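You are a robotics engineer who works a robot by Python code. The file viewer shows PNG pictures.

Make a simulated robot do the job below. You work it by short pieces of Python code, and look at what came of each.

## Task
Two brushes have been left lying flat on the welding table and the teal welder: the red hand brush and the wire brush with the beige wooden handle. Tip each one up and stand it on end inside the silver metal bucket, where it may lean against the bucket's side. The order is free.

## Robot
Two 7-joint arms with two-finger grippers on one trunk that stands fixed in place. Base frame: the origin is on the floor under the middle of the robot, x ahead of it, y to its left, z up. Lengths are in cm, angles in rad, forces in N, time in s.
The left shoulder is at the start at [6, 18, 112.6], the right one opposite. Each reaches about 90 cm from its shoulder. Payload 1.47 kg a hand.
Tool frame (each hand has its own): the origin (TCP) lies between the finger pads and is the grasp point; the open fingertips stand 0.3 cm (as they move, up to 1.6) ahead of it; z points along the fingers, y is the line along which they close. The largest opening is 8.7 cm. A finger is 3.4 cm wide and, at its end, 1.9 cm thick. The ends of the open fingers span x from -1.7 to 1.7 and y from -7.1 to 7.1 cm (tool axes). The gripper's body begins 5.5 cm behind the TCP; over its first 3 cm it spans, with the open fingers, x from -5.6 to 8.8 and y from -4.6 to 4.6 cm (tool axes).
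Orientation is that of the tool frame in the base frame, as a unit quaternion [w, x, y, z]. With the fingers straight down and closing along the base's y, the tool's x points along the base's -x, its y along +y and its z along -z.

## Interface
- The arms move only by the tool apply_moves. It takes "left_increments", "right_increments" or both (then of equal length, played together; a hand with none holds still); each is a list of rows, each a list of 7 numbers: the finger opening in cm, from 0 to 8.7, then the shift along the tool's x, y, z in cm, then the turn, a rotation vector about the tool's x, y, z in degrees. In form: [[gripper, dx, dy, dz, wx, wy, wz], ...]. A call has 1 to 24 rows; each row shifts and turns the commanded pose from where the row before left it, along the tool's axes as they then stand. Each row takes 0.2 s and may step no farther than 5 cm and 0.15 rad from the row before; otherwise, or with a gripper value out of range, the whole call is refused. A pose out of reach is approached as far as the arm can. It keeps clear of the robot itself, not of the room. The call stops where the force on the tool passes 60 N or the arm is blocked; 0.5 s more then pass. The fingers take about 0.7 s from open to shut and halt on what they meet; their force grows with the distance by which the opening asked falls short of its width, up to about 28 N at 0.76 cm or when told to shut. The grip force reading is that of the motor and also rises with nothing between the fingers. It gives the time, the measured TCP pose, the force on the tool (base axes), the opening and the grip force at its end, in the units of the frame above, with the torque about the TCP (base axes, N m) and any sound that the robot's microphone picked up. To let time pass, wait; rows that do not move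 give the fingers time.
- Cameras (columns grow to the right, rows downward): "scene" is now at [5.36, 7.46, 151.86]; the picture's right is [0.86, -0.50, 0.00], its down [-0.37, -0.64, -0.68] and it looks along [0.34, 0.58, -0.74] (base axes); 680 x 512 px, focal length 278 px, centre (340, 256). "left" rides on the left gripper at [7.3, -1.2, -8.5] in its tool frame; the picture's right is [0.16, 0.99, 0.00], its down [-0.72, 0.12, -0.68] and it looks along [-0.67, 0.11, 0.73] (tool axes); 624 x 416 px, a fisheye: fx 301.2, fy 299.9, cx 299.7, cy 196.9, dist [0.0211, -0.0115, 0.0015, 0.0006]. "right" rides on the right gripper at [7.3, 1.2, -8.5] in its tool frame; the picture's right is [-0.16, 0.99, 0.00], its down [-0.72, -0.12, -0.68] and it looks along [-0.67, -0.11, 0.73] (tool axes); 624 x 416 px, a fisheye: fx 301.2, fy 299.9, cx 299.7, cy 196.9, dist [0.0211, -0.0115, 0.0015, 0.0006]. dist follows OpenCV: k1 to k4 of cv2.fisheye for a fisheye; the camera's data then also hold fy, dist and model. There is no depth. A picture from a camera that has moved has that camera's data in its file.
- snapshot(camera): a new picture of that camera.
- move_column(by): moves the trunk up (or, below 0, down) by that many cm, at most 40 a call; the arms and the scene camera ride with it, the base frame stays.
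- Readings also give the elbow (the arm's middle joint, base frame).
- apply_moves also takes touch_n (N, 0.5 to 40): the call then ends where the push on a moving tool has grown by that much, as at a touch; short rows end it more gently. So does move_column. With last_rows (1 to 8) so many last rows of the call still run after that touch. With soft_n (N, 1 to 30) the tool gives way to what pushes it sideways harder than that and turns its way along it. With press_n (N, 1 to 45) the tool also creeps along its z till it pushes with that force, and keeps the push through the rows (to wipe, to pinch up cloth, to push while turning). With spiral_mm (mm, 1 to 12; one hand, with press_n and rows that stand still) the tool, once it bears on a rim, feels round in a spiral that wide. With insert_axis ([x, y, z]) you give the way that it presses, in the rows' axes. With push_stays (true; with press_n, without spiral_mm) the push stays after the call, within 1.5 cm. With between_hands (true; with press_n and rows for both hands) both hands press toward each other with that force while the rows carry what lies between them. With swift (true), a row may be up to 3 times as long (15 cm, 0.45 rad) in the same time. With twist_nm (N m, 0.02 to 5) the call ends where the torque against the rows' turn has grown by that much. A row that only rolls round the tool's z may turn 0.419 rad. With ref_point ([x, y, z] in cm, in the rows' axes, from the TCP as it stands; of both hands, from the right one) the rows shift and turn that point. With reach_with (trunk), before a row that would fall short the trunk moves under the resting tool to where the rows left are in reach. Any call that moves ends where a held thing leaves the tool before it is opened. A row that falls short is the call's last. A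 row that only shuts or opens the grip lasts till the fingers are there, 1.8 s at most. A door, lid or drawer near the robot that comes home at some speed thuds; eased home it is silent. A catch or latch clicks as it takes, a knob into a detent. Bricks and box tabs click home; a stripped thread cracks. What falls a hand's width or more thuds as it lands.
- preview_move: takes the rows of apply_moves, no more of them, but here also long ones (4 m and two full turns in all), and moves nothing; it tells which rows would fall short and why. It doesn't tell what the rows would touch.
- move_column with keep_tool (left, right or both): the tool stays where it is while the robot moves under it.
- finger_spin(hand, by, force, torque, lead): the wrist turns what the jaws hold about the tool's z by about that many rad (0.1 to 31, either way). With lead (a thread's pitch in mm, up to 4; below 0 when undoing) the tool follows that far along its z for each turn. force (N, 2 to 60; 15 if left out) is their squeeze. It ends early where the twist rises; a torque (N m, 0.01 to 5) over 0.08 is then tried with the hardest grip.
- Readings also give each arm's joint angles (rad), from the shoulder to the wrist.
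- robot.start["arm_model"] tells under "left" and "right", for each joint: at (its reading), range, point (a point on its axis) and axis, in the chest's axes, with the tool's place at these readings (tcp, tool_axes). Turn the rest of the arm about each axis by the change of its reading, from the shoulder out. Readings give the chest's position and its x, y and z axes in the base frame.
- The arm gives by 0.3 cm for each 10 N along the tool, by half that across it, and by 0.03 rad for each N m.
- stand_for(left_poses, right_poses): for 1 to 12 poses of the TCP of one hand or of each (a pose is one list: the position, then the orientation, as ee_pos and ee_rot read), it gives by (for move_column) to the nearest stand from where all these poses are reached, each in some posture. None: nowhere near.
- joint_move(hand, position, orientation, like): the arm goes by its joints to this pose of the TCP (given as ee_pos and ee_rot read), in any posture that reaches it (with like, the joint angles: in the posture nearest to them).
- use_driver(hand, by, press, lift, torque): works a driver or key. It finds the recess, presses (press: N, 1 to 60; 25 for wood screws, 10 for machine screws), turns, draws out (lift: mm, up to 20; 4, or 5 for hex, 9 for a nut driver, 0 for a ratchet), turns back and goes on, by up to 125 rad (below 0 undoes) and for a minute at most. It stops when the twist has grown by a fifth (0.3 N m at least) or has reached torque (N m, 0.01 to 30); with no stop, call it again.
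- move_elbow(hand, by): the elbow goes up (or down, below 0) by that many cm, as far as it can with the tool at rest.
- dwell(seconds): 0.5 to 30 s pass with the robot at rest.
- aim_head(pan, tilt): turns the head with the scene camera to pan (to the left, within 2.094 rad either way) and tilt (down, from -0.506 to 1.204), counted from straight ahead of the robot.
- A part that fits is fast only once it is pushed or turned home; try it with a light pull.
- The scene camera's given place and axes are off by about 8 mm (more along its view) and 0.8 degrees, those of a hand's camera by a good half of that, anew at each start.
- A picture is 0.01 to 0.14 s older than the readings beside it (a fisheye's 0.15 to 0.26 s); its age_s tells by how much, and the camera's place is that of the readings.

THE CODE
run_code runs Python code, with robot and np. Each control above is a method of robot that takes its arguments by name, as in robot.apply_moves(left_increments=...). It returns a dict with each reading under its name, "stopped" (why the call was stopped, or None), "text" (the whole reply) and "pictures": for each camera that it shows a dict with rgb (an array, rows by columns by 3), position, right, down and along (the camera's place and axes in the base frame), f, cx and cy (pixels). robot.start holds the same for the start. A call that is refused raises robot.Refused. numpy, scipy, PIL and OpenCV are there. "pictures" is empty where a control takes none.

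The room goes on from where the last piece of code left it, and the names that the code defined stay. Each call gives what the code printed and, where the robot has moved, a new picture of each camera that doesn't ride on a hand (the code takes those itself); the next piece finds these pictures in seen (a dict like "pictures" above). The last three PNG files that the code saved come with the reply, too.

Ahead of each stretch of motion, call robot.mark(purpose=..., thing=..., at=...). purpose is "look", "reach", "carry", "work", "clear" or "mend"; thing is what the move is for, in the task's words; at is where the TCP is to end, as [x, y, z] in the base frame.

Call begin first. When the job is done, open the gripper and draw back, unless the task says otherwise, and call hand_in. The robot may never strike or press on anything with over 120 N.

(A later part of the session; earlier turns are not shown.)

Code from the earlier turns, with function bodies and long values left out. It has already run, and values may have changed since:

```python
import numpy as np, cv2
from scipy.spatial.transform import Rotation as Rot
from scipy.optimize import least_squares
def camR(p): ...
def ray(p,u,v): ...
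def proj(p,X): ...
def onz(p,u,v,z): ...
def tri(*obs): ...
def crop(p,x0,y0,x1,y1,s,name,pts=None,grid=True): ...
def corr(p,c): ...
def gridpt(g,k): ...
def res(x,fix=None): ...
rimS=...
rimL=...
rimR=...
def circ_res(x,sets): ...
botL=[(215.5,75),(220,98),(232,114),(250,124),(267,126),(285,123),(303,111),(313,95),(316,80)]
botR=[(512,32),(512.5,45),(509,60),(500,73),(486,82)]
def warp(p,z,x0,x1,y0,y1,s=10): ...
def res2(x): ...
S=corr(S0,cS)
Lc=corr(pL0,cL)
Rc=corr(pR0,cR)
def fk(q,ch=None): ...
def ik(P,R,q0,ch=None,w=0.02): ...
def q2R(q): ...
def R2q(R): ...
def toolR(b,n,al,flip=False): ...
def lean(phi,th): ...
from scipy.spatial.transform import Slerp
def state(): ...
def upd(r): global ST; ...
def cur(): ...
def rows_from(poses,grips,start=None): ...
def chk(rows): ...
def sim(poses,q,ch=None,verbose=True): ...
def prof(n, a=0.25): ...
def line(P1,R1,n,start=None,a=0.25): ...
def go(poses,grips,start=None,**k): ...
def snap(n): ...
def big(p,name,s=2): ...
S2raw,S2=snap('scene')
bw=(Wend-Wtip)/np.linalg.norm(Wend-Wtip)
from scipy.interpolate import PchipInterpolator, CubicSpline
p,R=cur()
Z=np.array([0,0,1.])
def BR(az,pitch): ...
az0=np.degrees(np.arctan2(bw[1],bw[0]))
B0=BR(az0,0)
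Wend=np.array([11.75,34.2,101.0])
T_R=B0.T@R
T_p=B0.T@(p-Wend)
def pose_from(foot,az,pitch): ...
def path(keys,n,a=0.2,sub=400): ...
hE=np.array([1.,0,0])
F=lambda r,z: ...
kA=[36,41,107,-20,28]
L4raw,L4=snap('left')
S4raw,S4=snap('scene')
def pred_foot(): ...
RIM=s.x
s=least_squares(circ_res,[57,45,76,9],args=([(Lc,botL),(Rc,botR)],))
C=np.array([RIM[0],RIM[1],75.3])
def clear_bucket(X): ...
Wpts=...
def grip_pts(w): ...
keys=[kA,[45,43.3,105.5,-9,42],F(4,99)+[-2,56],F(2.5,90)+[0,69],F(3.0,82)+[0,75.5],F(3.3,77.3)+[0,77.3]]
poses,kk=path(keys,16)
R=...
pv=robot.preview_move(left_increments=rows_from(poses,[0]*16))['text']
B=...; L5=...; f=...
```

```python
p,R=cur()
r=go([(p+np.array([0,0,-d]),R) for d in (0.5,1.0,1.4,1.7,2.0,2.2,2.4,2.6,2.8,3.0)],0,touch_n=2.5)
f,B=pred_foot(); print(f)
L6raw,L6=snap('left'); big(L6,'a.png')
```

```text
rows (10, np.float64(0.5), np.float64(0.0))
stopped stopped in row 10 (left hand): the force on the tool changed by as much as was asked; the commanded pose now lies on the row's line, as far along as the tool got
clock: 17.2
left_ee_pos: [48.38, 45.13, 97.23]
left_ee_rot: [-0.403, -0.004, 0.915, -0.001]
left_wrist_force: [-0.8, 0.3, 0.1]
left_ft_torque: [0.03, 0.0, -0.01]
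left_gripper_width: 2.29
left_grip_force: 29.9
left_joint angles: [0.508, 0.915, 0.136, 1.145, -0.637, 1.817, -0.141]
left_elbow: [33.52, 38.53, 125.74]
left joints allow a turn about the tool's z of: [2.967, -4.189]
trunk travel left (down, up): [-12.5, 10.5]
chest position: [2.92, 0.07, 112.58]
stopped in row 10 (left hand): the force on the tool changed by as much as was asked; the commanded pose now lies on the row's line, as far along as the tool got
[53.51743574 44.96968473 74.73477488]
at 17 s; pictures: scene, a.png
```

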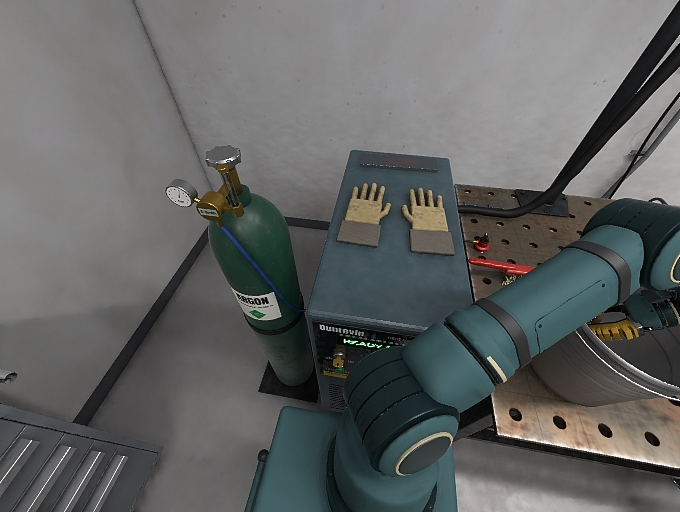

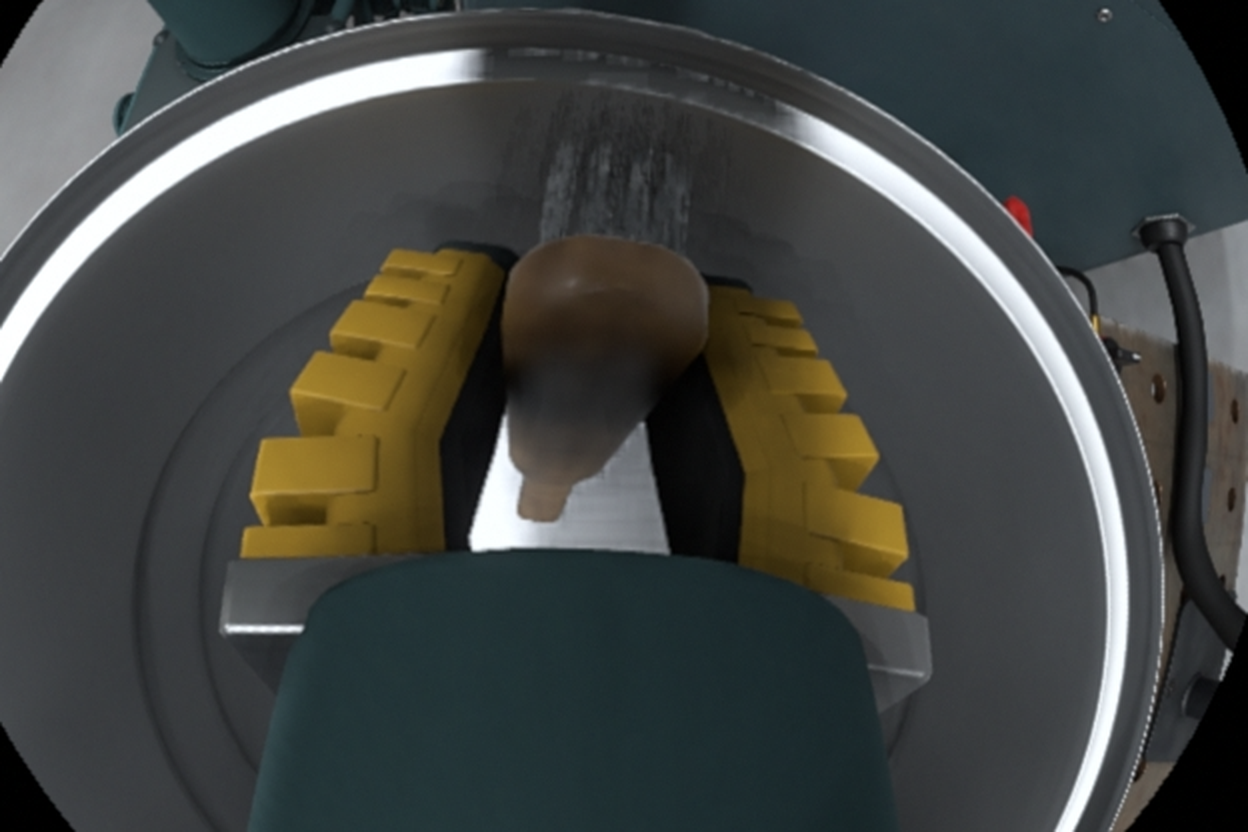

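```python
p,R=cur()
print(clear_bucket(p+grip_pts(4.5)@R.T))
robot.mark(purpose="clear",thing="wire brush",at=(p-R[:,2]*8).round(1).tolist())
r=go([(p,R)]*3,[3.0,3.8,4.6])
L7raw,L7=snap('left'); big(L7,'a.png')
```

```text
0.6245786598583748
rows (3, np.float64(0.0), np.float64(0.0))
stopped None
clock: 18.7
left_ee_pos: [48.38, 45.13, 97.22]
left_ee_rot: [-0.403, -0.004, 0.915, -0.001]
left_wrist_force: [-0.5, 0.2, 0.2]
left_mean force: [-0.29, -0.07, -0.11]
left_ft_torque: [0.04, 0.0, 0.03]
left_gripper_width: 4.72
left_grip_force: 4.3
left_joint angles: [0.508, 0.915, 0.136, 1.145, -0.637, 1.817, -0.141]
left_elbow: [33.37, 38.33, 125.92]
left joints allow a turn about the tool's z of: [2.967, -4.189]
trunk travel left (down, up): [-12.5, 10.5]
chest position: [2.93, 0.07, 112.58]
at 19 s; pictures: scene, a.png
```

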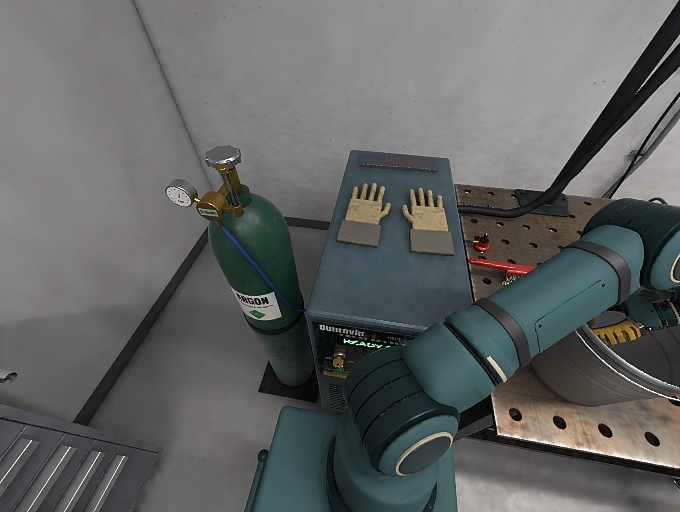

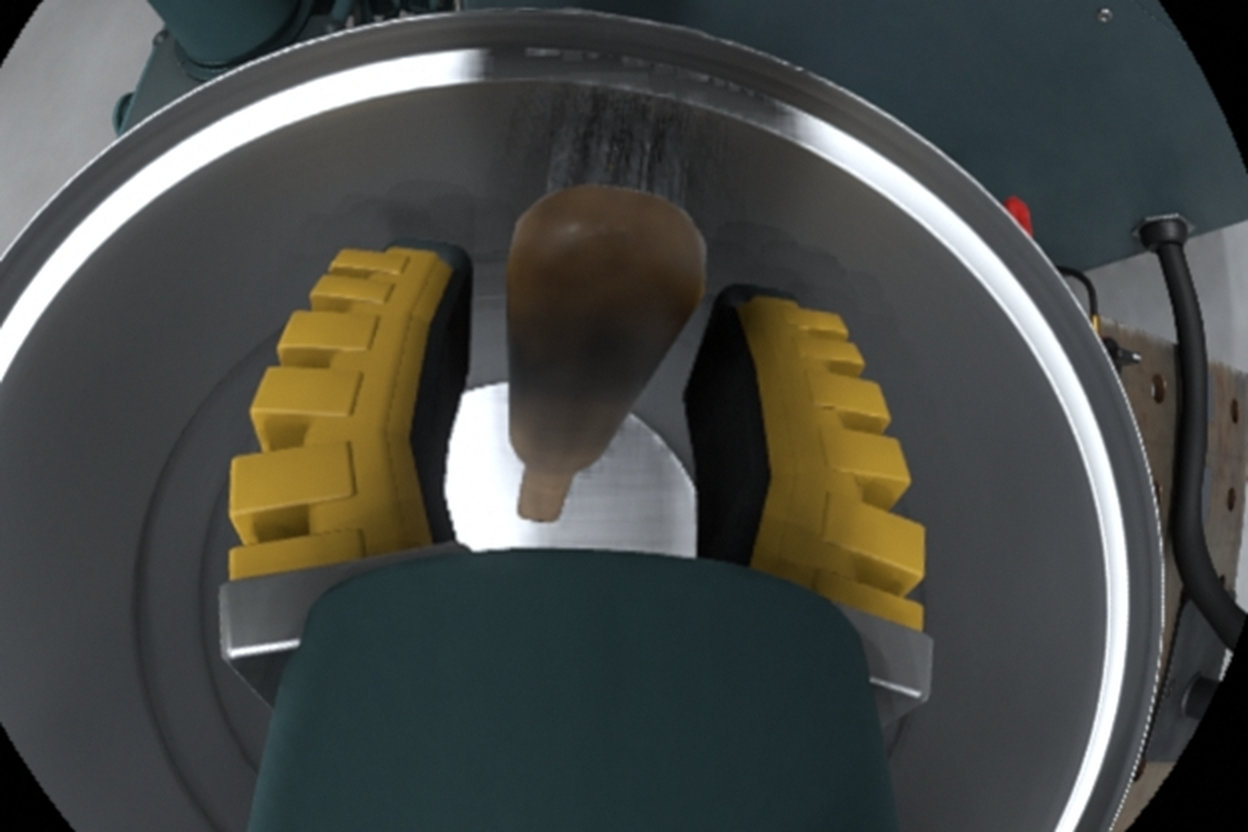

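```python
print('flange',tri((Lc,548,12),(L5,574,114)))
print('red end',tri((S2,467.3,259.5),(L5,495,104.5),(S,306.3,239.5)))
print('red hole',tri((S,311.3,237.5),(L4,459,98.5),(Lc,439.7,3.5)))
print('red tip mid',tri((S,371.7,215.8),(Lc,393.5,127.7),(L4,439,202)))
def spath(keys,n,a=0.2,sub=400,Rref=None):
    # keys: list of (P,R)
    Rref=keys[0][1]
    K=np.array([np.r_[P,Rot.from_matrix(R@Rref.T).as_rotvec()] for P,R in keys])
    d=np.r_[0,np.cumsum(np.maximum(np.linalg.norm(np.diff(K[:,:3],axis=0),axis=1),20*np.linalg.norm(np.diff(K[:,3:],axis=0),axis=1)))]
    f=PchipInterpolator(d/d[-1],K); u=np.linspace(0,1,sub); kk=f(u)
    c=np.r_[0,np.cumsum(np.maximum(np.linalg.norm(np.diff(kk[:,:3],axis=0),axis=1)/5,np.linalg.norm(np.diff(kk[:,3:],axis=0),axis=1)/.15))]
    kk=f(np.interp(prof(n,a)*c[-1],c,u))
    return [(k[:3],Rot.from_rotvec(k[3:]).as_matrix()@Rref) for k in kk]
def clear_welder(X):
    X=np.atleast_2d(X); lo=np.array([-11.5,36,0]);hi=np.array([24.1,105,98.]); return np.linalg.norm(np.maximum(0,np.maximum(lo-X,X-hi)),axis=1).min()
Wfinal=np.array([53.5,45,74.9])+Wpts@BR(0,75.3).T
from scipy.spatial.distance import cdist
def report(poses,grips,extra=None):
    q=np.array(ST['left_joint angles'])
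    for (P,R),g in zip(poses,grips):
        q,e=ik(P,R,q); pts=fk(q)[2]; fa=np.linspace(pts[3],pts[5],20); X=P+grip_pts(g)@R.T
        print(P.round(1),q.round(2),'hand: bucket %.1f welder %.1f wire %.1f | forearm axis: bucket %.1f welder %.1f wire %.1f'%(clear_bucket(X),clear_welder(X),cdist(X,Wfinal).min(),clear_bucket(fa),clear_welder(fa),cdist(fa,Wfinal).min()))
TR=lambda al: toolR([1,0,0],[0,0,1],al)
p,R=cur()
keys=[(p,R),(p-R[:,2]*6,R),(np.array([54.5,49,108]),TR(127)),(np.array([49,62,108.5]),TR(106)),(np.array([41.5,70.5,101]),TR(90)),(np.array([39,72,91]),TR(83))]
poses=spath(keys,18); grips=[4.7]*4+[5.5]*14
report(poses,grips); print(chk(rows_from(poses,grips)),robot.preview_move(left_increments=rows_from(poses,grips))['text'])
```

```text
flange (array([25.04, 97.63, 79.29]), array([0.01, 0.01]))
red end (array([31.85, 71.85, 81.82]), array([0.2 , 0.14, 0.13]))
red hole (array([33.84, 72.42, 81.36]), array([0.31, 0.35, 0.25]))
red tip mid (array([60.4 , 72.22, 80.27]), array([0.2 , 0.11, 0.3 ]))
[49.2 45.1 97.8] [ 0.5   0.93  0.14  1.1  -0.64  1.85 -0.15] hand: bucket 1.4 welder 22.8 wire 0.8 | forearm axis: bucket 12.5 welder 28.8 wire 15.7
[50.8 45.1 98.9] [ 0.48  0.96  0.14  1.   -0.64  1.91 -0.18] hand: bucket 2.9 welder 24.5 wire 1.1 | forearm axis: bucket 12.8 welder 28.5 wire 16.7
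[ 52.7  45.2 101.1] [ 0.42  1.    0.06  0.86 -0.6   1.99 -0.24] hand: bucket 4.8 welder 26.6 wire 3.2 | forearm axis: bucket 14.4 welder 28.4 wire 18.3
[ 53.8  46.  104.3] [ 0.3   0.99 -0.23  0.77 -0.42  1.99 -0.39] hand: bucket 6.6 welder 28.1 wire 5.3 | forearm axis: bucket 18.0 welder 29.9 wire 21.1
[ 54.4  47.8 107.2] [ 0.31  0.96 -0.23  0.7  -0.42  1.99 -0.44] hand: bucket 6.8 welder 29.5 wire 7.7 | forearm axis: bucket 22.1 welder 30.4 wire 23.2
[ 54.3  50.5 108.1] [ 0.35  0.92 -0.22  0.69 -0.41  1.92 -0.48] hand: bucket 6.2 welder 29.6 wire 8.2 | forearm axis: bucket 24.2 welder 30.7 wire 24.4
[ 53.2  53.8 108.3] [ 0.4   0.86 -0.21  0.74 -0.39  1.81 -0.52] hand: bucket 6.1 welder 28.6 wire 7.9 | forearm axis: bucket 25.2 welder 31.4 wire 25.4
[ 51.8  57.  108.4] [ 0.46  0.81 -0.2   0.78 -0.37  1.72 -0.56] hand: bucket 6.8 welder 27.3 wire 8.9 | forearm axis: bucket 25.9 welder 32.0 wire 26.3
[ 50.1  60.  108.5] [ 0.53  0.76 -0.18  0.82 -0.35  1.63 -0.62] hand: bucket 6.5 welder 25.8 wire 10.8 | forearm axis: bucket 26.7 welder 32.5 wire 27.4
[ 48.3  63.  108.4] [ 0.6   0.71 -0.17  0.86 -0.32  1.54 -0.67] hand: bucket 6.8 welder 24.1 wire 12.9 | forearm axis: bucket 27.5 welder 33.1 wire 28.8
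[ 46.4  65.6 107.2] [ 0.67  0.68 -0.15  0.92 -0.28  1.43 -0.73] hand: bucket 7.6 welder 21.3 wire 14.8 | forearm axis: bucket 27.6 welder 33.0 wire 29.6
[ 44.4  67.8 105.3] [ 0.75  0.65 -0.13  0.98 -0.24  1.32 -0.79] hand: bucket 9.0 welder 17.9 wire 16.6 | forearm axis: bucket 27.3 welder 32.0 wire 29.9
[ 42.6  69.6 102.9] [ 0.82  0.65 -0.11  1.04 -0.19  1.21 -0.85] hand: bucket 10.8 welder 14.2 wire 18.2 | forearm axis: bucket 26.9 welder 29.9 wire 30.0
[ 41.1  70.8 100. ] [ 0.89  0.65 -0.09  1.1  -0.15  1.1  -0.91] hand: bucket 12.2 welder 10.4 wire 19.4 | forearm axis: bucket 26.1 welder 26.8 wire 29.7
[40.  71.5 96.8] [ 0.95  0.67 -0.06  1.15 -0.11  0.99 -0.96] hand: bucket 12.4 welder 7.1 wire 20.2 | forearm axis: bucket 25.1 welder 23.2 wire 29.0
[39.4 71.9 94. ] [ 0.99  0.7  -0.04  1.17 -0.08  0.92 -1.  ] hand: bucket 12.8 welder 5.3 wire 20.7 | forearm axis: bucket 24.2 welder 20.2 wire 28.2
[39.1 72.  92. ] [ 1.01  0.72 -0.03  1.18 -0.07  0.87 -1.02] hand: bucket 13.3 welder 4.9 wire 20.9 | forearm axis: bucket 23.6 welder 18.3 wire 27.6
[39. 72. 91.] [ 1.02  0.74 -0.03  1.19 -0.07  0.85 -1.03] hand: bucket 13.4 welder 4.8 wire 20.9 | forearm axis: bucket 23.3 welder 17.4 wire 27.2
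(18, np.float64(3.49), np.float64(0.105)) every row is in reach
at 19 s; pictures: scene
```

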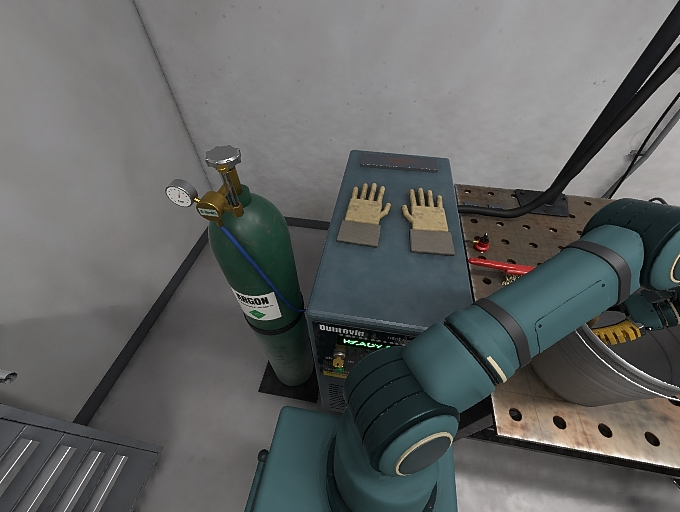

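```python
p,R=cur()
k1=[(p,R),(p-R[:,2]*5,TR(133)),(np.array([53.5,47.5,106.5]),TR(120))]
po1=spath(k1,6,a=0.25)
k2=[k1[-1],(np.array([52,54,108]),TR(112)),(np.array([48,63,107.5]),TR(102)),(np.array([41.5,70.5,100.5]),TR(90)),(np.array([39,72.1,91]),TR(83))]
po2=spath(k2,13)
report(po1,[4.7]*6)
pv=robot.preview_move(left_increments=rows_from(po1+po2,[4.7]*19))['text']; print(pv)
if 'every row' in pv:
    robot.mark(purpose="clear",thing="wire brush",at=k1[-1][0].tolist())
    r=go(po1,4.7)
    if r['stopped'] is None:
        L8raw,L8=snap('left')
        robot.mark(purpose="reach",thing="red hand brush",at=[38.8,72.1,80.8])
        r=go(po2,5.5)
        L9raw,L9=snap('left'); R9raw,R9=snap('right'); big(L8,'a.png'); big(L9,'b.png'); crop(R9,390,0,624,200,5,'c.png')
```

```text
[49.4 45.1 97.9] [ 0.5   0.92  0.14  1.1  -0.64  1.84 -0.15] hand: bucket 1.6 welder 23.0 wire 0.9 | forearm axis: bucket 12.7 welder 28.9 wire 15.9
[51.4 45.1 99.5] [ 0.48  0.94  0.15  1.01 -0.64  1.87 -0.18] hand: bucket 3.5 welder 25.1 wire 1.5 | forearm axis: bucket 14.1 welder 29.1 wire 17.7
[ 52.6  45.3 101.8] [ 0.47  0.91  0.16  0.98 -0.63  1.87 -0.19] hand: bucket 4.7 welder 26.5 wire 3.1 | forearm axis: bucket 16.9 welder 30.0 wire 19.9
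[ 53.2  46.1 103.8] [ 0.47  0.86  0.18  0.98 -0.63  1.84 -0.21] hand: bucket 5.7 welder 27.4 wire 4.4 | forearm axis: bucket 19.9 welder 31.0 wire 21.9
[ 53.5  47.  105.6] [ 0.49  0.81  0.19  0.98 -0.62  1.81 -0.23] hand: bucket 6.5 welder 28.1 wire 5.7 | forearm axis: bucket 22.6 welder 32.1 wire 23.9
[ 53.5  47.5 106.5] [ 0.5   0.79  0.2   0.99 -0.61  1.78 -0.23] hand: bucket 6.7 welder 28.3 wire 6.3 | forearm axis: bucket 23.9 welder 32.6 wire 24.8
every row is in reach
rows (6, np.float64(2.55), np.float64(0.077))
stopped None
clock: 20.3
left_ee_pos: [53.61, 47.5, 106.57]
left_ee_rot: [-0.258, 0.003, 0.966, -0.001]
left_wrist_force: [0.2, -0.5, 0.8]
left_ft_torque: [0.01, -0.01, -0.04]
left_gripper_width: 4.78
left_grip_force: 4.3
left_joint angles: [0.487, 0.794, 0.185, 0.979, -0.604, 1.787, -0.25]
left_elbow: [31.38, 37.72, 129.79]
left joints allow a turn about the tool's z of: [2.967, -3.491]
trunk travel left (down, up): [-12.5, 10.5]
chest position: [2.92, 0.07, 112.58]
rows (13, np.float64(3.53), np.float64(0.07))
stopped None
clock: 23.3
left_ee_pos: [38.82, 72.28, 90.78]
left_ee_rot: [0.058, 0.001, 0.998, -0.001]
left_wrist_force: [-0.4, 0.4, 0.6]
left_ft_torque: [-0.01, 0.0, 0.02]
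left_gripper_width: 5.63
left_grip_force: 3.6
left_joint angles: [1.206, 0.759, 0.307, 1.182, -0.375, 0.89, -0.852]
left_elbow: [17.29, 50.23, 126.2]
left joints allow a turn about the tool's z of: [2.443, -4.538]
trunk travel left (down, up): [-12.5, 10.5]
chest position: [2.99, 0.03, 112.36]
at 23 s; pictures: scene, a.png, b.png, c.png
```

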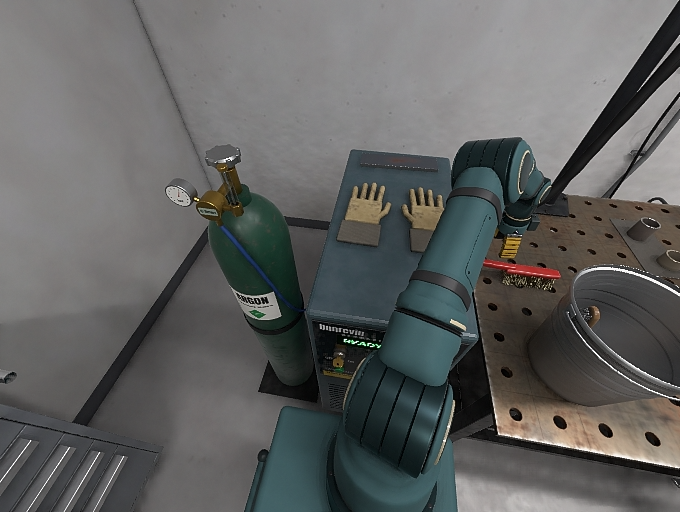

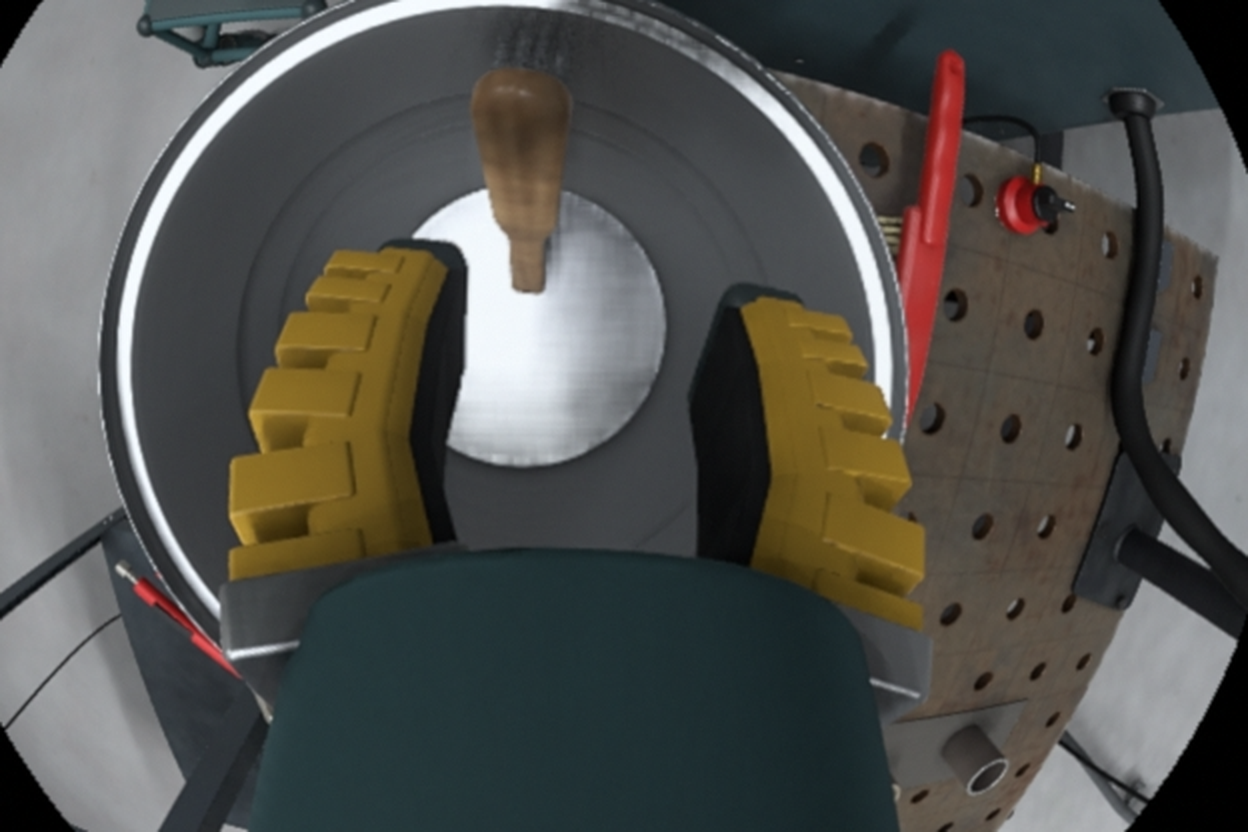

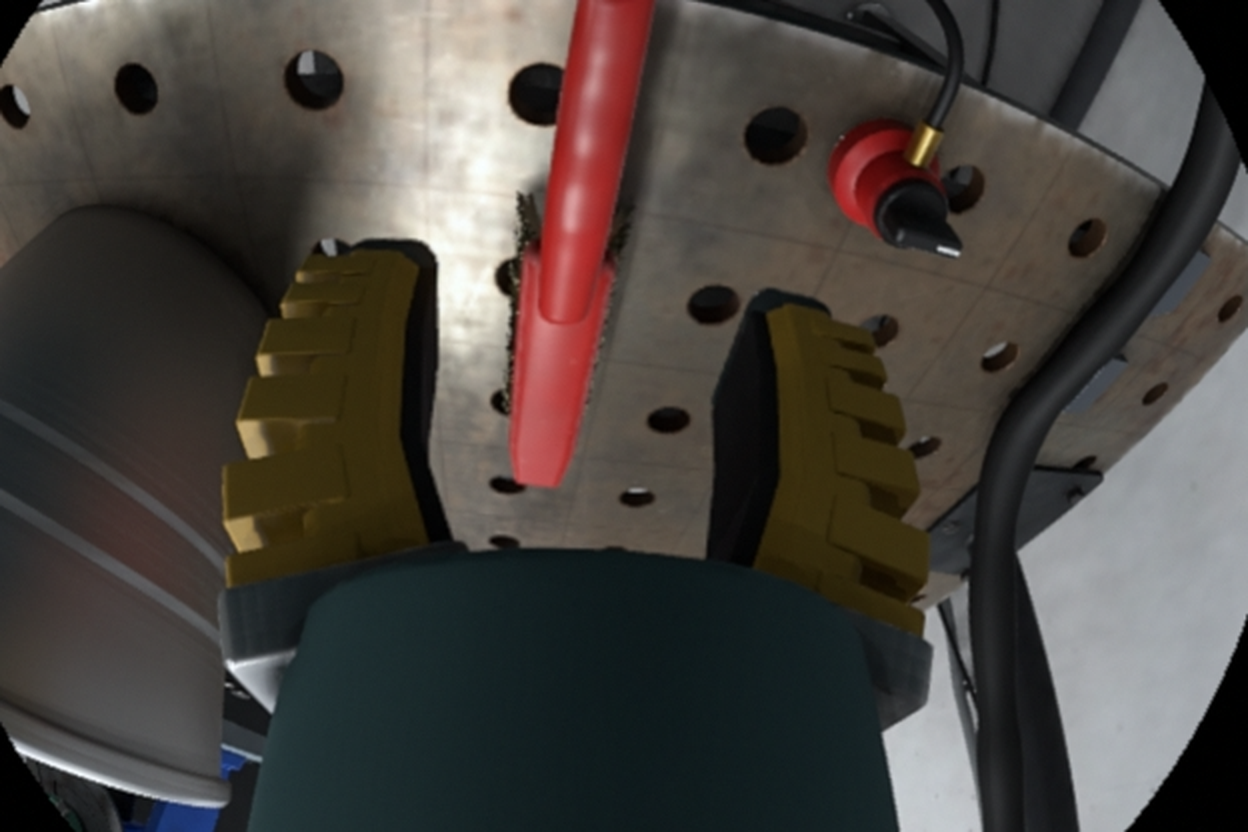

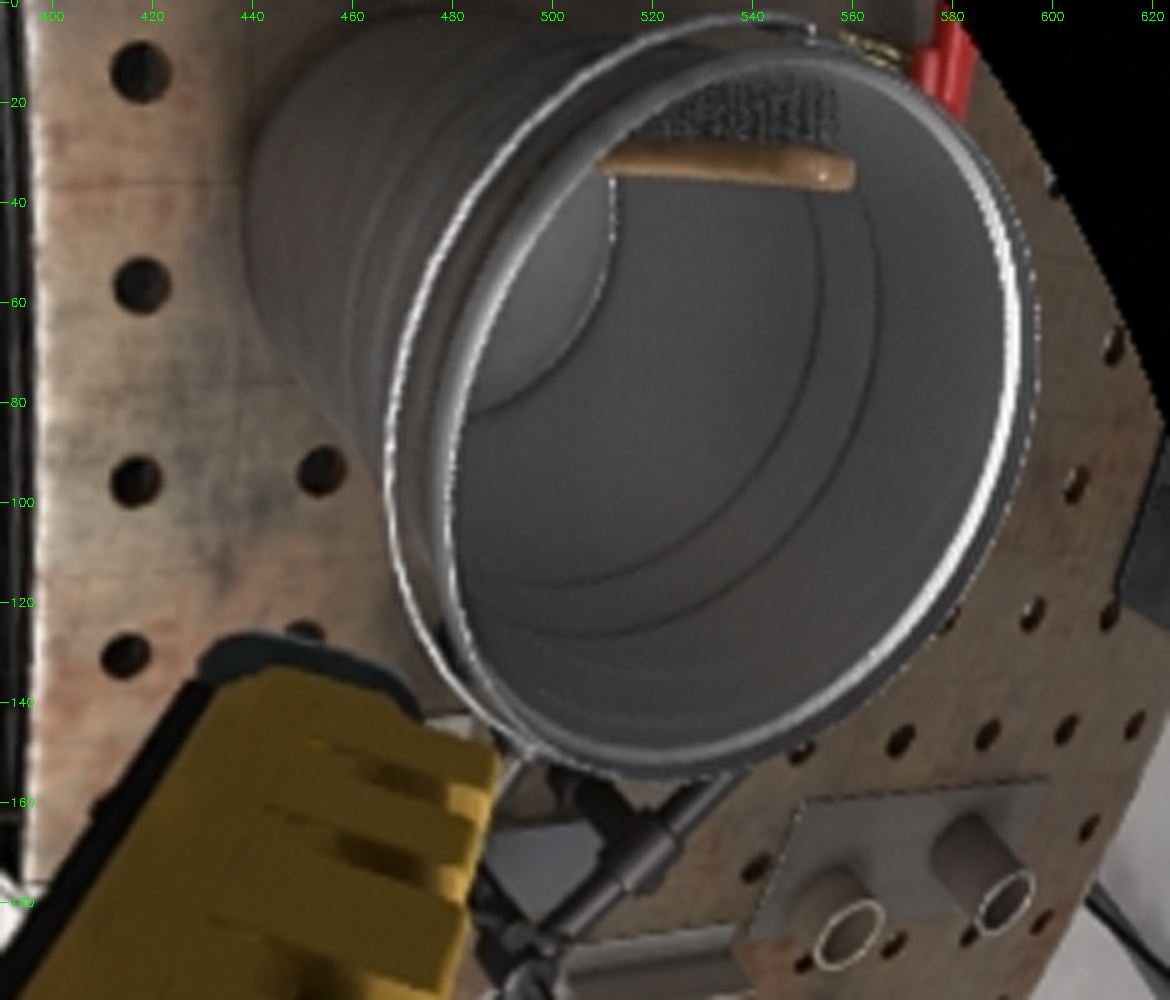

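```python
def redrows(p,vs,u0,u1):
    im=p['rgb'].astype(float); m=(im[...,0]-np.maximum(im[...,1],im[...,2]))/(im[...,0]+20)
    out=[]
    for v in vs:
        idx=np.where(m[v,u0:u1]>0.25)[0]
        if len(idx): out.append((v,u0+idx.min()-.5,u0+idx.max()+.5))
    return out
# planes of sight through the handle's two edges from L9, crossed with the mid line seen in other views
def midline_plane(p,vs,u0,u1):
    rr=redrows(p,vs,u0,u1); D=np.array([ray(p,(a+b)/2,v) for v,a,b in rr]); n=np.linalg.svd(D)[2][-1]; return n,n@p['position']
for v,a,b in redrows(L9,range(5,125,15),240,340):
    A,B=onz(L9,a,v,80.8),onz(L9,b,v,80.8); print(v,a,b,((A+B)/2).round(2),'w',(B-A)[1].round(2))
pl=[midline_plane(L9,range(5,115,5),240,340),midline_plane(L8,range(40,100,4),450,490),midline_plane(Lc,range(5,48,3),405,450),midline_plane(L4,range(100,140,3),435,470)]
for x in (34,38,42):
    for k in (1,2,3):
        A=np.array([pl[0][0][1:],pl[k][0][1:]]); b=np.array([pl[0][1]-pl[0][0][0]*x,pl[k][1]-pl[k][0][0]*x]); print(x,k,np.linalg.solve(A,b).round(2),end=' | ')
    print()
print('tip',tri((L9,269,242.7),(Lc,393.5,127.7),(S,371.7,215.8)))
print('join',tri((L9,281.5,162),(Lc,417,67),(L8,465,122)))
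print('holes',onz(L9,157,40,74.7),onz(L9,388,67.5,74.7),onz(L9,356.5,152,74.7),onz(L9,334,210,74.7))
crop(S2,460,245,570,300,12,'a.png'); crop(L9,235,70,335,255,7,'b.png')
```

```text
5 287.5 327.5 [34.64 71.86 80.8 ] w 2.22
20 284.5 324.5 [35.59 71.85 80.8 ] w 2.27
35 280.5 321.5 [36.58 71.8  80.8 ] w 2.39
50 277.5 318.5 [37.6  71.78 80.8 ] w 2.46
65 277.5 315.5 [38.64 71.85 80.8 ] w 2.35
80 274.5 312.5 [39.75 71.82 80.8 ] w 2.43
95 271.5 309.5 [40.93 71.79 80.8 ] w 2.52
110 270.5 307.5 [42.15 71.85 80.8 ] w 2.54
34 1 [71.76 81.76] | 34 2 [71.76 81.7 ] | 34 3 [71.74 82.17] | 
38 1 [71.77 81.45] | 38 2 [71.77 81.42] | 38 3 [71.76 81.93] | 
42 1 [71.79 81.14] | 42 2 [71.79 81.13] | 42 3 [71.77 81.68] | 
tip (array([60.17, 71.91, 80.51]), array([0.07, 0.09, 0.14]))
join (array([46.45, 71.83, 81.46]), array([0.13, 0.12, 0.1 ]))
holes [40.10979911 59.83143219 74.7       ] [40.04018184 79.79144371 74.7       ] [50.05906516 79.77028211 74.7       ] [60.15955895 79.80554971 74.7       ]
at 23 s; pictures: a.png, b.png
```

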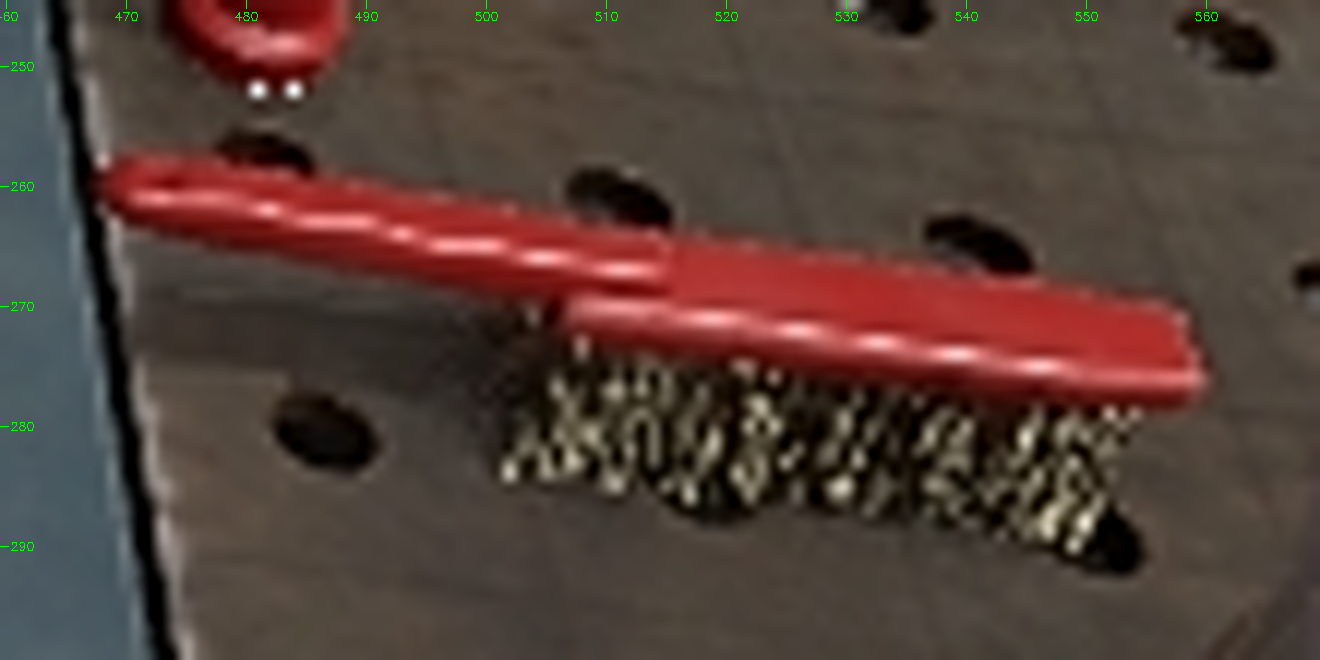

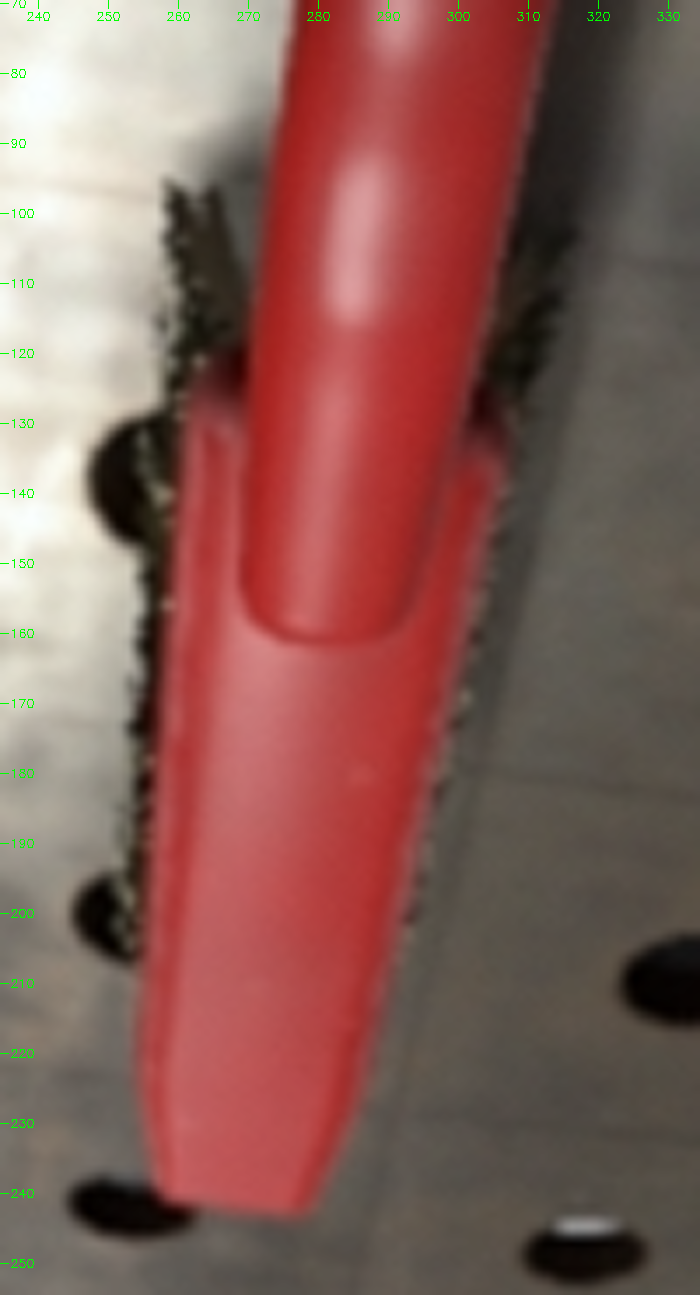

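```python
p,R=cur(); Pg=np.array([38.6,71.8,81.2]); Rg=TR(73)
sl=Slerp([0,1],Rot.from_matrix([R,Rg]))
poses=[(p+(Pg-p)*t,sl(min(1,t/0.85)).as_matrix()) for t in prof(7,0.3)]
report(poses,[5.5]*7)
robot.mark(purpose="reach",thing="red hand brush",at=Pg.tolist())
r=go(poses,5.5)
if r['stopped'] is None and np.linalg.norm(ST['left_wrist_force'])<3:
    L10raw,L10=snap('left'); big(L10,'a.png')
    rr=redrows(L10,range(100,200,10),230,380); p,R=cur()
    for v,a,b in rr: print(v,a,b,((onz(L10,a,v,81.4)+onz(L10,b,v,81.4))/2).round(2))
```

```text
[38.8 72.2 90.1] [ 1.22  0.77  0.31  1.18 -0.37  0.87 -0.86] hand: bucket 13.8 welder 4.2 wire 21.2 | forearm axis: bucket 23.4 welder 16.4 wire 27.6
[38.8 72.2 88.6] [ 1.24  0.79  0.33  1.2  -0.36  0.82 -0.88] hand: bucket 14.0 welder 3.5 wire 21.1 | forearm axis: bucket 23.1 welder 14.9 wire 27.2
[38.7 72.1 86.9] [ 1.27  0.82  0.35  1.22 -0.34  0.76 -0.91] hand: bucket 14.4 welder 3.1 wire 21.1 | forearm axis: bucket 23.0 welder 13.0 wire 26.9
[38.7 72.  85.1] [ 1.3   0.84  0.37  1.23 -0.33  0.7  -0.94] hand: bucket 14.6 welder 2.7 wire 21.1 | forearm axis: bucket 23.0 welder 11.2 wire 26.6
[38.7 71.9 83.4] [ 1.33  0.88  0.4   1.23 -0.32  0.65 -0.97] hand: bucket 14.9 welder 2.4 wire 21.1 | forearm axis: bucket 23.2 welder 9.4 wire 26.5
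[38.6 71.8 81.9] [ 1.34  0.91  0.41  1.23 -0.32  0.62 -0.98] hand: bucket 15.0 welder 2.2 wire 21.1 | forearm axis: bucket 23.2 welder 8.2 wire 26.3
[38.6 71.8 81.2] [ 1.34  0.92  0.4   1.22 -0.32  0.62 -0.98] hand: bucket 15.1 welder 2.2 wire 21.1 | forearm axis: bucket 23.2 welder 7.7 wire 26.2
rows (7, np.float64(1.74), np.float64(0.039))
stopped None
clock: 25.1
left_ee_pos: [38.82, 71.7, 81.21]
left_ee_rot: [0.151, 0.0, 0.989, 0.002]
left_wrist_force: [0.2, 0.1, 0.3]
left_ft_torque: [-0.02, 0.0, 0.06]
left_gripper_width: 5.63
left_grip_force: 3.5
left_joint angles: [1.33, 0.911, 0.398, 1.234, -0.305, 0.604, -0.991]
left_elbow: [14.7, 52.25, 120.66]
left joints allow a turn about the tool's z of: [2.443, -4.712]
trunk travel left (down, up): [-12.5, 10.5]
chest position: [2.99, 0.03, 112.36]
100 279.5 367.5 [34.15 71.87 81.4 ]
110 279.5 362.5 [34.51 71.88 81.4 ]
120 277.5 358.5 [34.9  71.88 81.4 ]
130 275.5 355.5 [35.32 71.89 81.4 ]
140 273.5 351.5 [35.77 71.89 81.4 ]
150 271.5 346.5 [36.26 71.87 81.4 ]
160 270.5 341.5 [36.79 71.86 81.4 ]
170 268.5 377.5 [37.21 72.52 81.4 ]
180 266.5 377.5 [37.82 72.62 81.4 ]
190 265.5 379.5 [38.49 72.78 81.4 ]
at 25 s; pictures: scene, a.png
```

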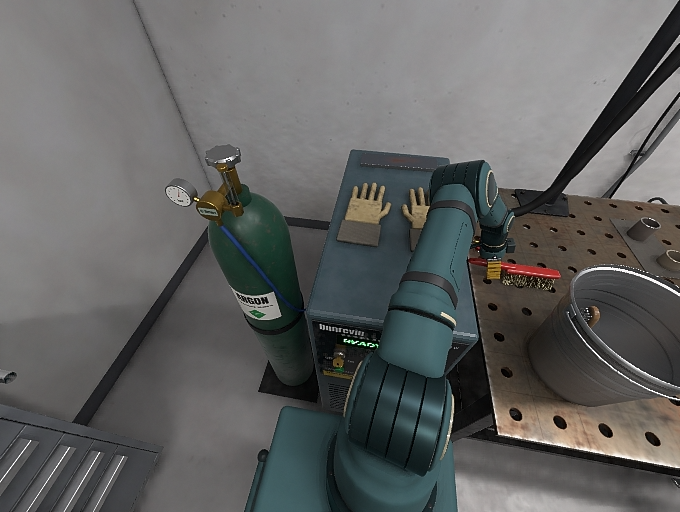

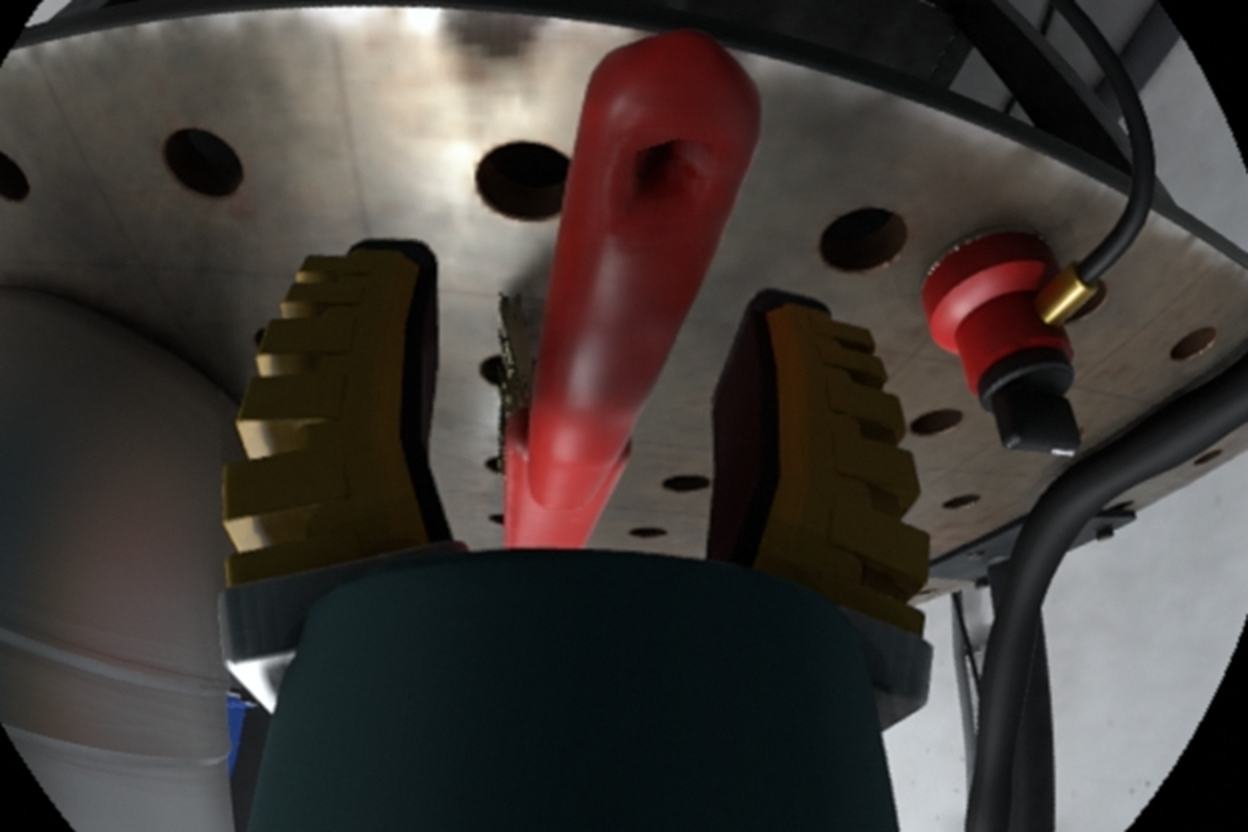

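```python
p,R=cur()
r=go([(p+[0,0.1,-0.1],R)]*3,[3.5,0,0])
L11raw,L11=snap('left'); big(L11,'a.png')
p,R=cur()
Rtip=np.array([60.2,71.85,79.9]); B0=BR(0,0)
T_R=B0.T@R; T_p=B0.T@(p-Rtip); print(T_p)
Rpts=np.array([[-s,y,n] for s in np.arange(0,16.6,1.1) for y in(-2,2) for n in(-0.7,0.9)]+[[-s,y,n] for s in np.arange(1.4,15.6,1.0) for y in(-2.8,0,2.8) for n in(-5.3,-3)]+[[-s,y,n+0.078*(s-16)+1] for s in np.arange(16,28.6,1) for y in(-1.2,1.2) for n in(-1,1)])
azE=-85; hE=np.array([np.cos(np.radians(azE)),np.sin(np.radians(azE)),0]); F=lambda r,z: list((C-hE*r)[:2]+np.array([0.5,0]))+[z]
kA=[60.8,71.5,95,-3,5]
keys=[list(Rtip)+[0,0],[60.6,71.85,85,0,0],kA,[60.5,67,106,-16,14],[59.5,58,108.5,-40,27],F(4.5,104.5)+[-62,42],F(0,96)+[-78,59],F(0,86)+[-85,71],F(1.2,78)+[-85,74.5]]
poses,kk=path(keys,28)
q=np.array(ST['left_joint angles'])
for (P,R_),k in zip(poses,kk):
    X=k[:3]+Rpts@BR(k[3],k[4]).T; H=P+grip_pts(2.4)@R_.T; q,e=ik(P,R_,q); pts=fk(q)[2]; fa=np.linspace(pts[3],pts[5],20)
    print(k.round(1),q.round(2),round(e,2),'brush: bucket %.1f wire %.1f | hand: bucket %.1f welder %.1f wire %.1f | fa %.1f'%(clear_bucket(X),cdist(X,Wfinal).min(),clear_bucket(H),clear_welder(H),cdist(H,Wfinal).min(),clear_bucket(fa)))
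pp,_=path(keys,24); print(robot.preview_move(left_increments=rows_from(pp,[0]*24))['text'])
```

```text
rows (3, np.float64(0.14), np.float64(0.0))
stopped None
clock: 26.5
left_ee_pos: [38.81, 71.84, 81.3]
left_ee_rot: [0.152, -0.001, 0.988, 0.003]
left_wrist_force: [-1.8, 0.0, 4.6]
left_mean force: [-1.75, 0.4, 3.92]
left_ft_torque: [-0.03, -0.03, -0.01]
left_gripper_width: 1.28
left_grip_force: 30.4
left_joint angles: [1.33, 0.913, 0.398, 1.229, -0.305, 0.607, -0.993]
left_elbow: [14.7, 52.25, 120.66]
left joints allow a turn about the tool's z of: [2.443, -4.712]
trunk travel left (down, up): [-12.5, 10.5]
chest position: [2.96, -0.01, 112.36]
[-2.139e+01 -1.000e-02  1.400e+00]
[60.3 71.8 80.8  0.   0. ] [ 1.33  0.9   0.4   1.24 -0.3   0.61 -0.99] 0.0 brush: bucket 13.6 wire 22.6 | hand: bucket 14.8 welder 2.4 wire 21.0 | fa 23.1
[60.4 71.8 82.5  0.   0. ] [ 1.33  0.86  0.4   1.25 -0.3   0.63 -0.98] 0.0 brush: bucket 13.4 wire 22.6 | hand: bucket 14.6 welder 2.6 wire 20.9 | fa 23.1
[60.6 71.8 84.8  0.   0. ] [ 1.33  0.82  0.41  1.27 -0.29  0.66 -0.97] 0.0 brush: bucket 13.2 wire 22.6 | hand: bucket 14.3 welder 2.7 wire 20.8 | fa 23.3
[60.7 71.8 87.7 -0.3  0.5] [ 1.33  0.77  0.42  1.27 -0.28  0.71 -0.96] 0.0 brush: bucket 12.9 wire 22.6 | hand: bucket 13.9 welder 2.9 wire 20.8 | fa 24.0
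[60.8 71.7 90.8 -1.1  2.1] [ 1.31  0.71  0.41  1.25 -0.29  0.8  -0.95] 0.0 brush: bucket 12.5 wire 22.6 | hand: bucket 13.6 welder 4.4 wire 20.9 | fa 25.3
[60.8 71.6 93.9 -2.5  4.3] [ 1.28  0.67  0.41  1.2  -0.3   0.91 -0.95] 0.0 brush: bucket 12.0 wire 22.7 | hand: bucket 14.0 welder 5.3 wire 21.5 | fa 27.3
[60.8 71.2 97.1 -4.2  6.3] [ 1.25  0.64  0.41  1.14 -0.31  1.03 -0.96] 0.0 brush: bucket 11.4 wire 22.7 | hand: bucket 15.4 welder 8.1 wire 22.4 | fa 29.6
[ 60.7  70.4 100.3  -6.8   8.2] [ 1.22  0.61  0.41  1.06 -0.33  1.15 -0.99] 0.0 brush: bucket 10.3 wire 22.3 | hand: bucket 16.4 welder 11.9 wire 23.3 | fa 32.2
[ 60.6  69.  103.4 -10.4  10.5] [ 1.18  0.6   0.41  0.97 -0.36  1.28 -1.03] 0.0 brush: bucket 8.9 wire 21.7 | hand: bucket 17.5 welder 16.0 wire 24.0 | fa 34.7
[ 60.5  67.1 105.9 -15.7  13.8] [ 1.11  0.62  0.4   0.83 -0.42  1.44 -1.1 ] 0.0 brush: bucket 7.4 wire 20.6 | hand: bucket 19.1 welder 19.1 wire 24.9 | fa 36.5
[ 60.3  65.  107.1 -21.6  17.1] [ 1.04  0.65  0.39  0.7  -0.48  1.56 -1.19] 0.0 brush: bucket 6.1 wire 19.2 | hand: bucket 20.0 welder 21.2 wire 25.6 | fa 36.6
[ 60.1  62.7 107.8 -27.6  20.2] [ 0.97  0.68  0.37  0.59 -0.54  1.65 -1.29] 0.0 brush: bucket 5.1 wire 17.6 | hand: bucket 20.7 welder 23.0 wire 25.9 | fa 36.0
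[ 59.8  60.5 108.3 -33.5  23.4] [ 0.9   0.71  0.35  0.5  -0.61  1.72 -1.39] 0.0 brush: bucket 4.5 wire 16.0 | hand: bucket 21.1 welder 24.9 wire 26.1 | fa 35.1
[ 59.5  58.2 108.5 -39.4  26.7] [ 0.83  0.73  0.33  0.45 -0.67  1.76 -1.47] 0.0 brush: bucket 4.4 wire 14.5 | hand: bucket 21.3 welder 26.7 wire 26.0 | fa 34.4
[ 59.   55.9 108.2 -45.2  30.2] [ 0.78  0.69  0.31  0.53 -0.72  1.73 -1.51] 0.0 brush: bucket 4.3 wire 12.8 | hand: bucket 21.2 welder 28.1 wire 25.5 | fa 35.2
[ 58.3  53.6 107.3 -50.9  33.8] [ 0.75  0.63  0.31  0.68 -0.77  1.67 -1.52] 0.0 brush: bucket 3.7 wire 10.8 | hand: bucket 20.5 welder 29.0 wire 24.4 | fa 36.4
[ 57.6  51.4 106.1 -56.5  37.6] [ 0.72  0.58  0.31  0.83 -0.83  1.6  -1.51] 0.0 brush: bucket 2.9 wire 9.0 | hand: bucket 19.5 welder 29.7 wire 23.0 | fa 37.0
[ 57.2  49.4 104.6 -61.8  41.8] [ 0.67  0.54  0.3   0.95 -0.9   1.54 -1.49] 0.0 brush: bucket 3.1 wire 7.7 | hand: bucket 18.4 welder 30.5 wire 21.5 | fa 36.8
[ 57.3  47.8 102.8 -66.8  46.4] [ 0.62  0.53  0.3   1.05 -0.98  1.5  -1.46] 0.0 brush: bucket 3.4 wire 6.8 | hand: bucket 17.2 welder 31.4 wire 19.9 | fa 36.1
[ 57.4  46.2 100.5 -71.5  51.2] [ 0.56  0.52  0.29  1.16 -1.07  1.45 -1.4 ] 0.0 brush: bucket 3.6 wire 6.1 | hand: bucket 15.7 welder 31.9 wire 17.9 | fa 35.0
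[ 57.6  45.1  97.7 -75.9  56.3] [ 0.51  0.52  0.28  1.27 -1.18  1.41 -1.32] 0.0 brush: bucket 3.6 wire 5.6 | hand: bucket 14.1 welder 32.0 wire 15.6 | fa 33.0
[ 57.6  44.9  94.2 -79.9  61.7] [ 0.46  0.54  0.26  1.38 -1.3   1.37 -1.22] 0.0 brush: bucket 2.9 wire 5.0 | hand: bucket 11.9 welder 31.6 wire 13.2 | fa 28.6
[ 57.6  44.9  90.1 -83.4  67.1] [ 0.43  0.58  0.23  1.48 -1.43  1.34 -1.1 ] 0.0 brush: bucket 2.3 wire 4.4 | hand: bucket 9.4 welder 31.0 wire 10.2 | fa 23.3
[ 57.6  44.9  86.2 -85.   70.9] [ 0.4   0.63  0.2   1.55 -1.52  1.33 -0.98] 0.0 brush: bucket 2.2 wire 3.6 | hand: bucket 7.4 welder 30.1 wire 7.4 | fa 18.5
[ 57.6  45.1  83.  -85.   72.8] [ 0.39  0.69  0.18  1.57 -1.57  1.34 -0.9 ] 0.0 brush: bucket 2.1 wire 3.0 | hand: bucket 6.3 welder 29.4 wire 6.2 | fa 14.9
[ 57.6  45.5  80.6 -85.   73.9] [ 0.39  0.73  0.16  1.57 -1.6   1.33 -0.84] 0.0 brush: bucket 1.7 wire 2.7 | hand: bucket 4.9 welder 29.2 wire 5.6 | fa 12.3
[ 57.5  45.9  78.9 -85.   74.4] [ 0.4   0.76  0.15  1.57 -1.63  1.32 -0.81] 0.0 brush: bucket 1.3 wire 2.2 | hand: bucket 4.0 welder 29.1 wire 5.1 | fa 10.6
[ 57.5  46.1  78.  -85.   74.5] [ 0.4   0.78  0.14  1.56 -1.64  1.32 -0.8 ] 0.0 brush: bucket 1.1 wire 2.0 | hand: bucket 3.9 welder 29.1 wire 4.8 | fa 9.6
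every row is in reach
at 27 s; pictures: scene, a.png
```

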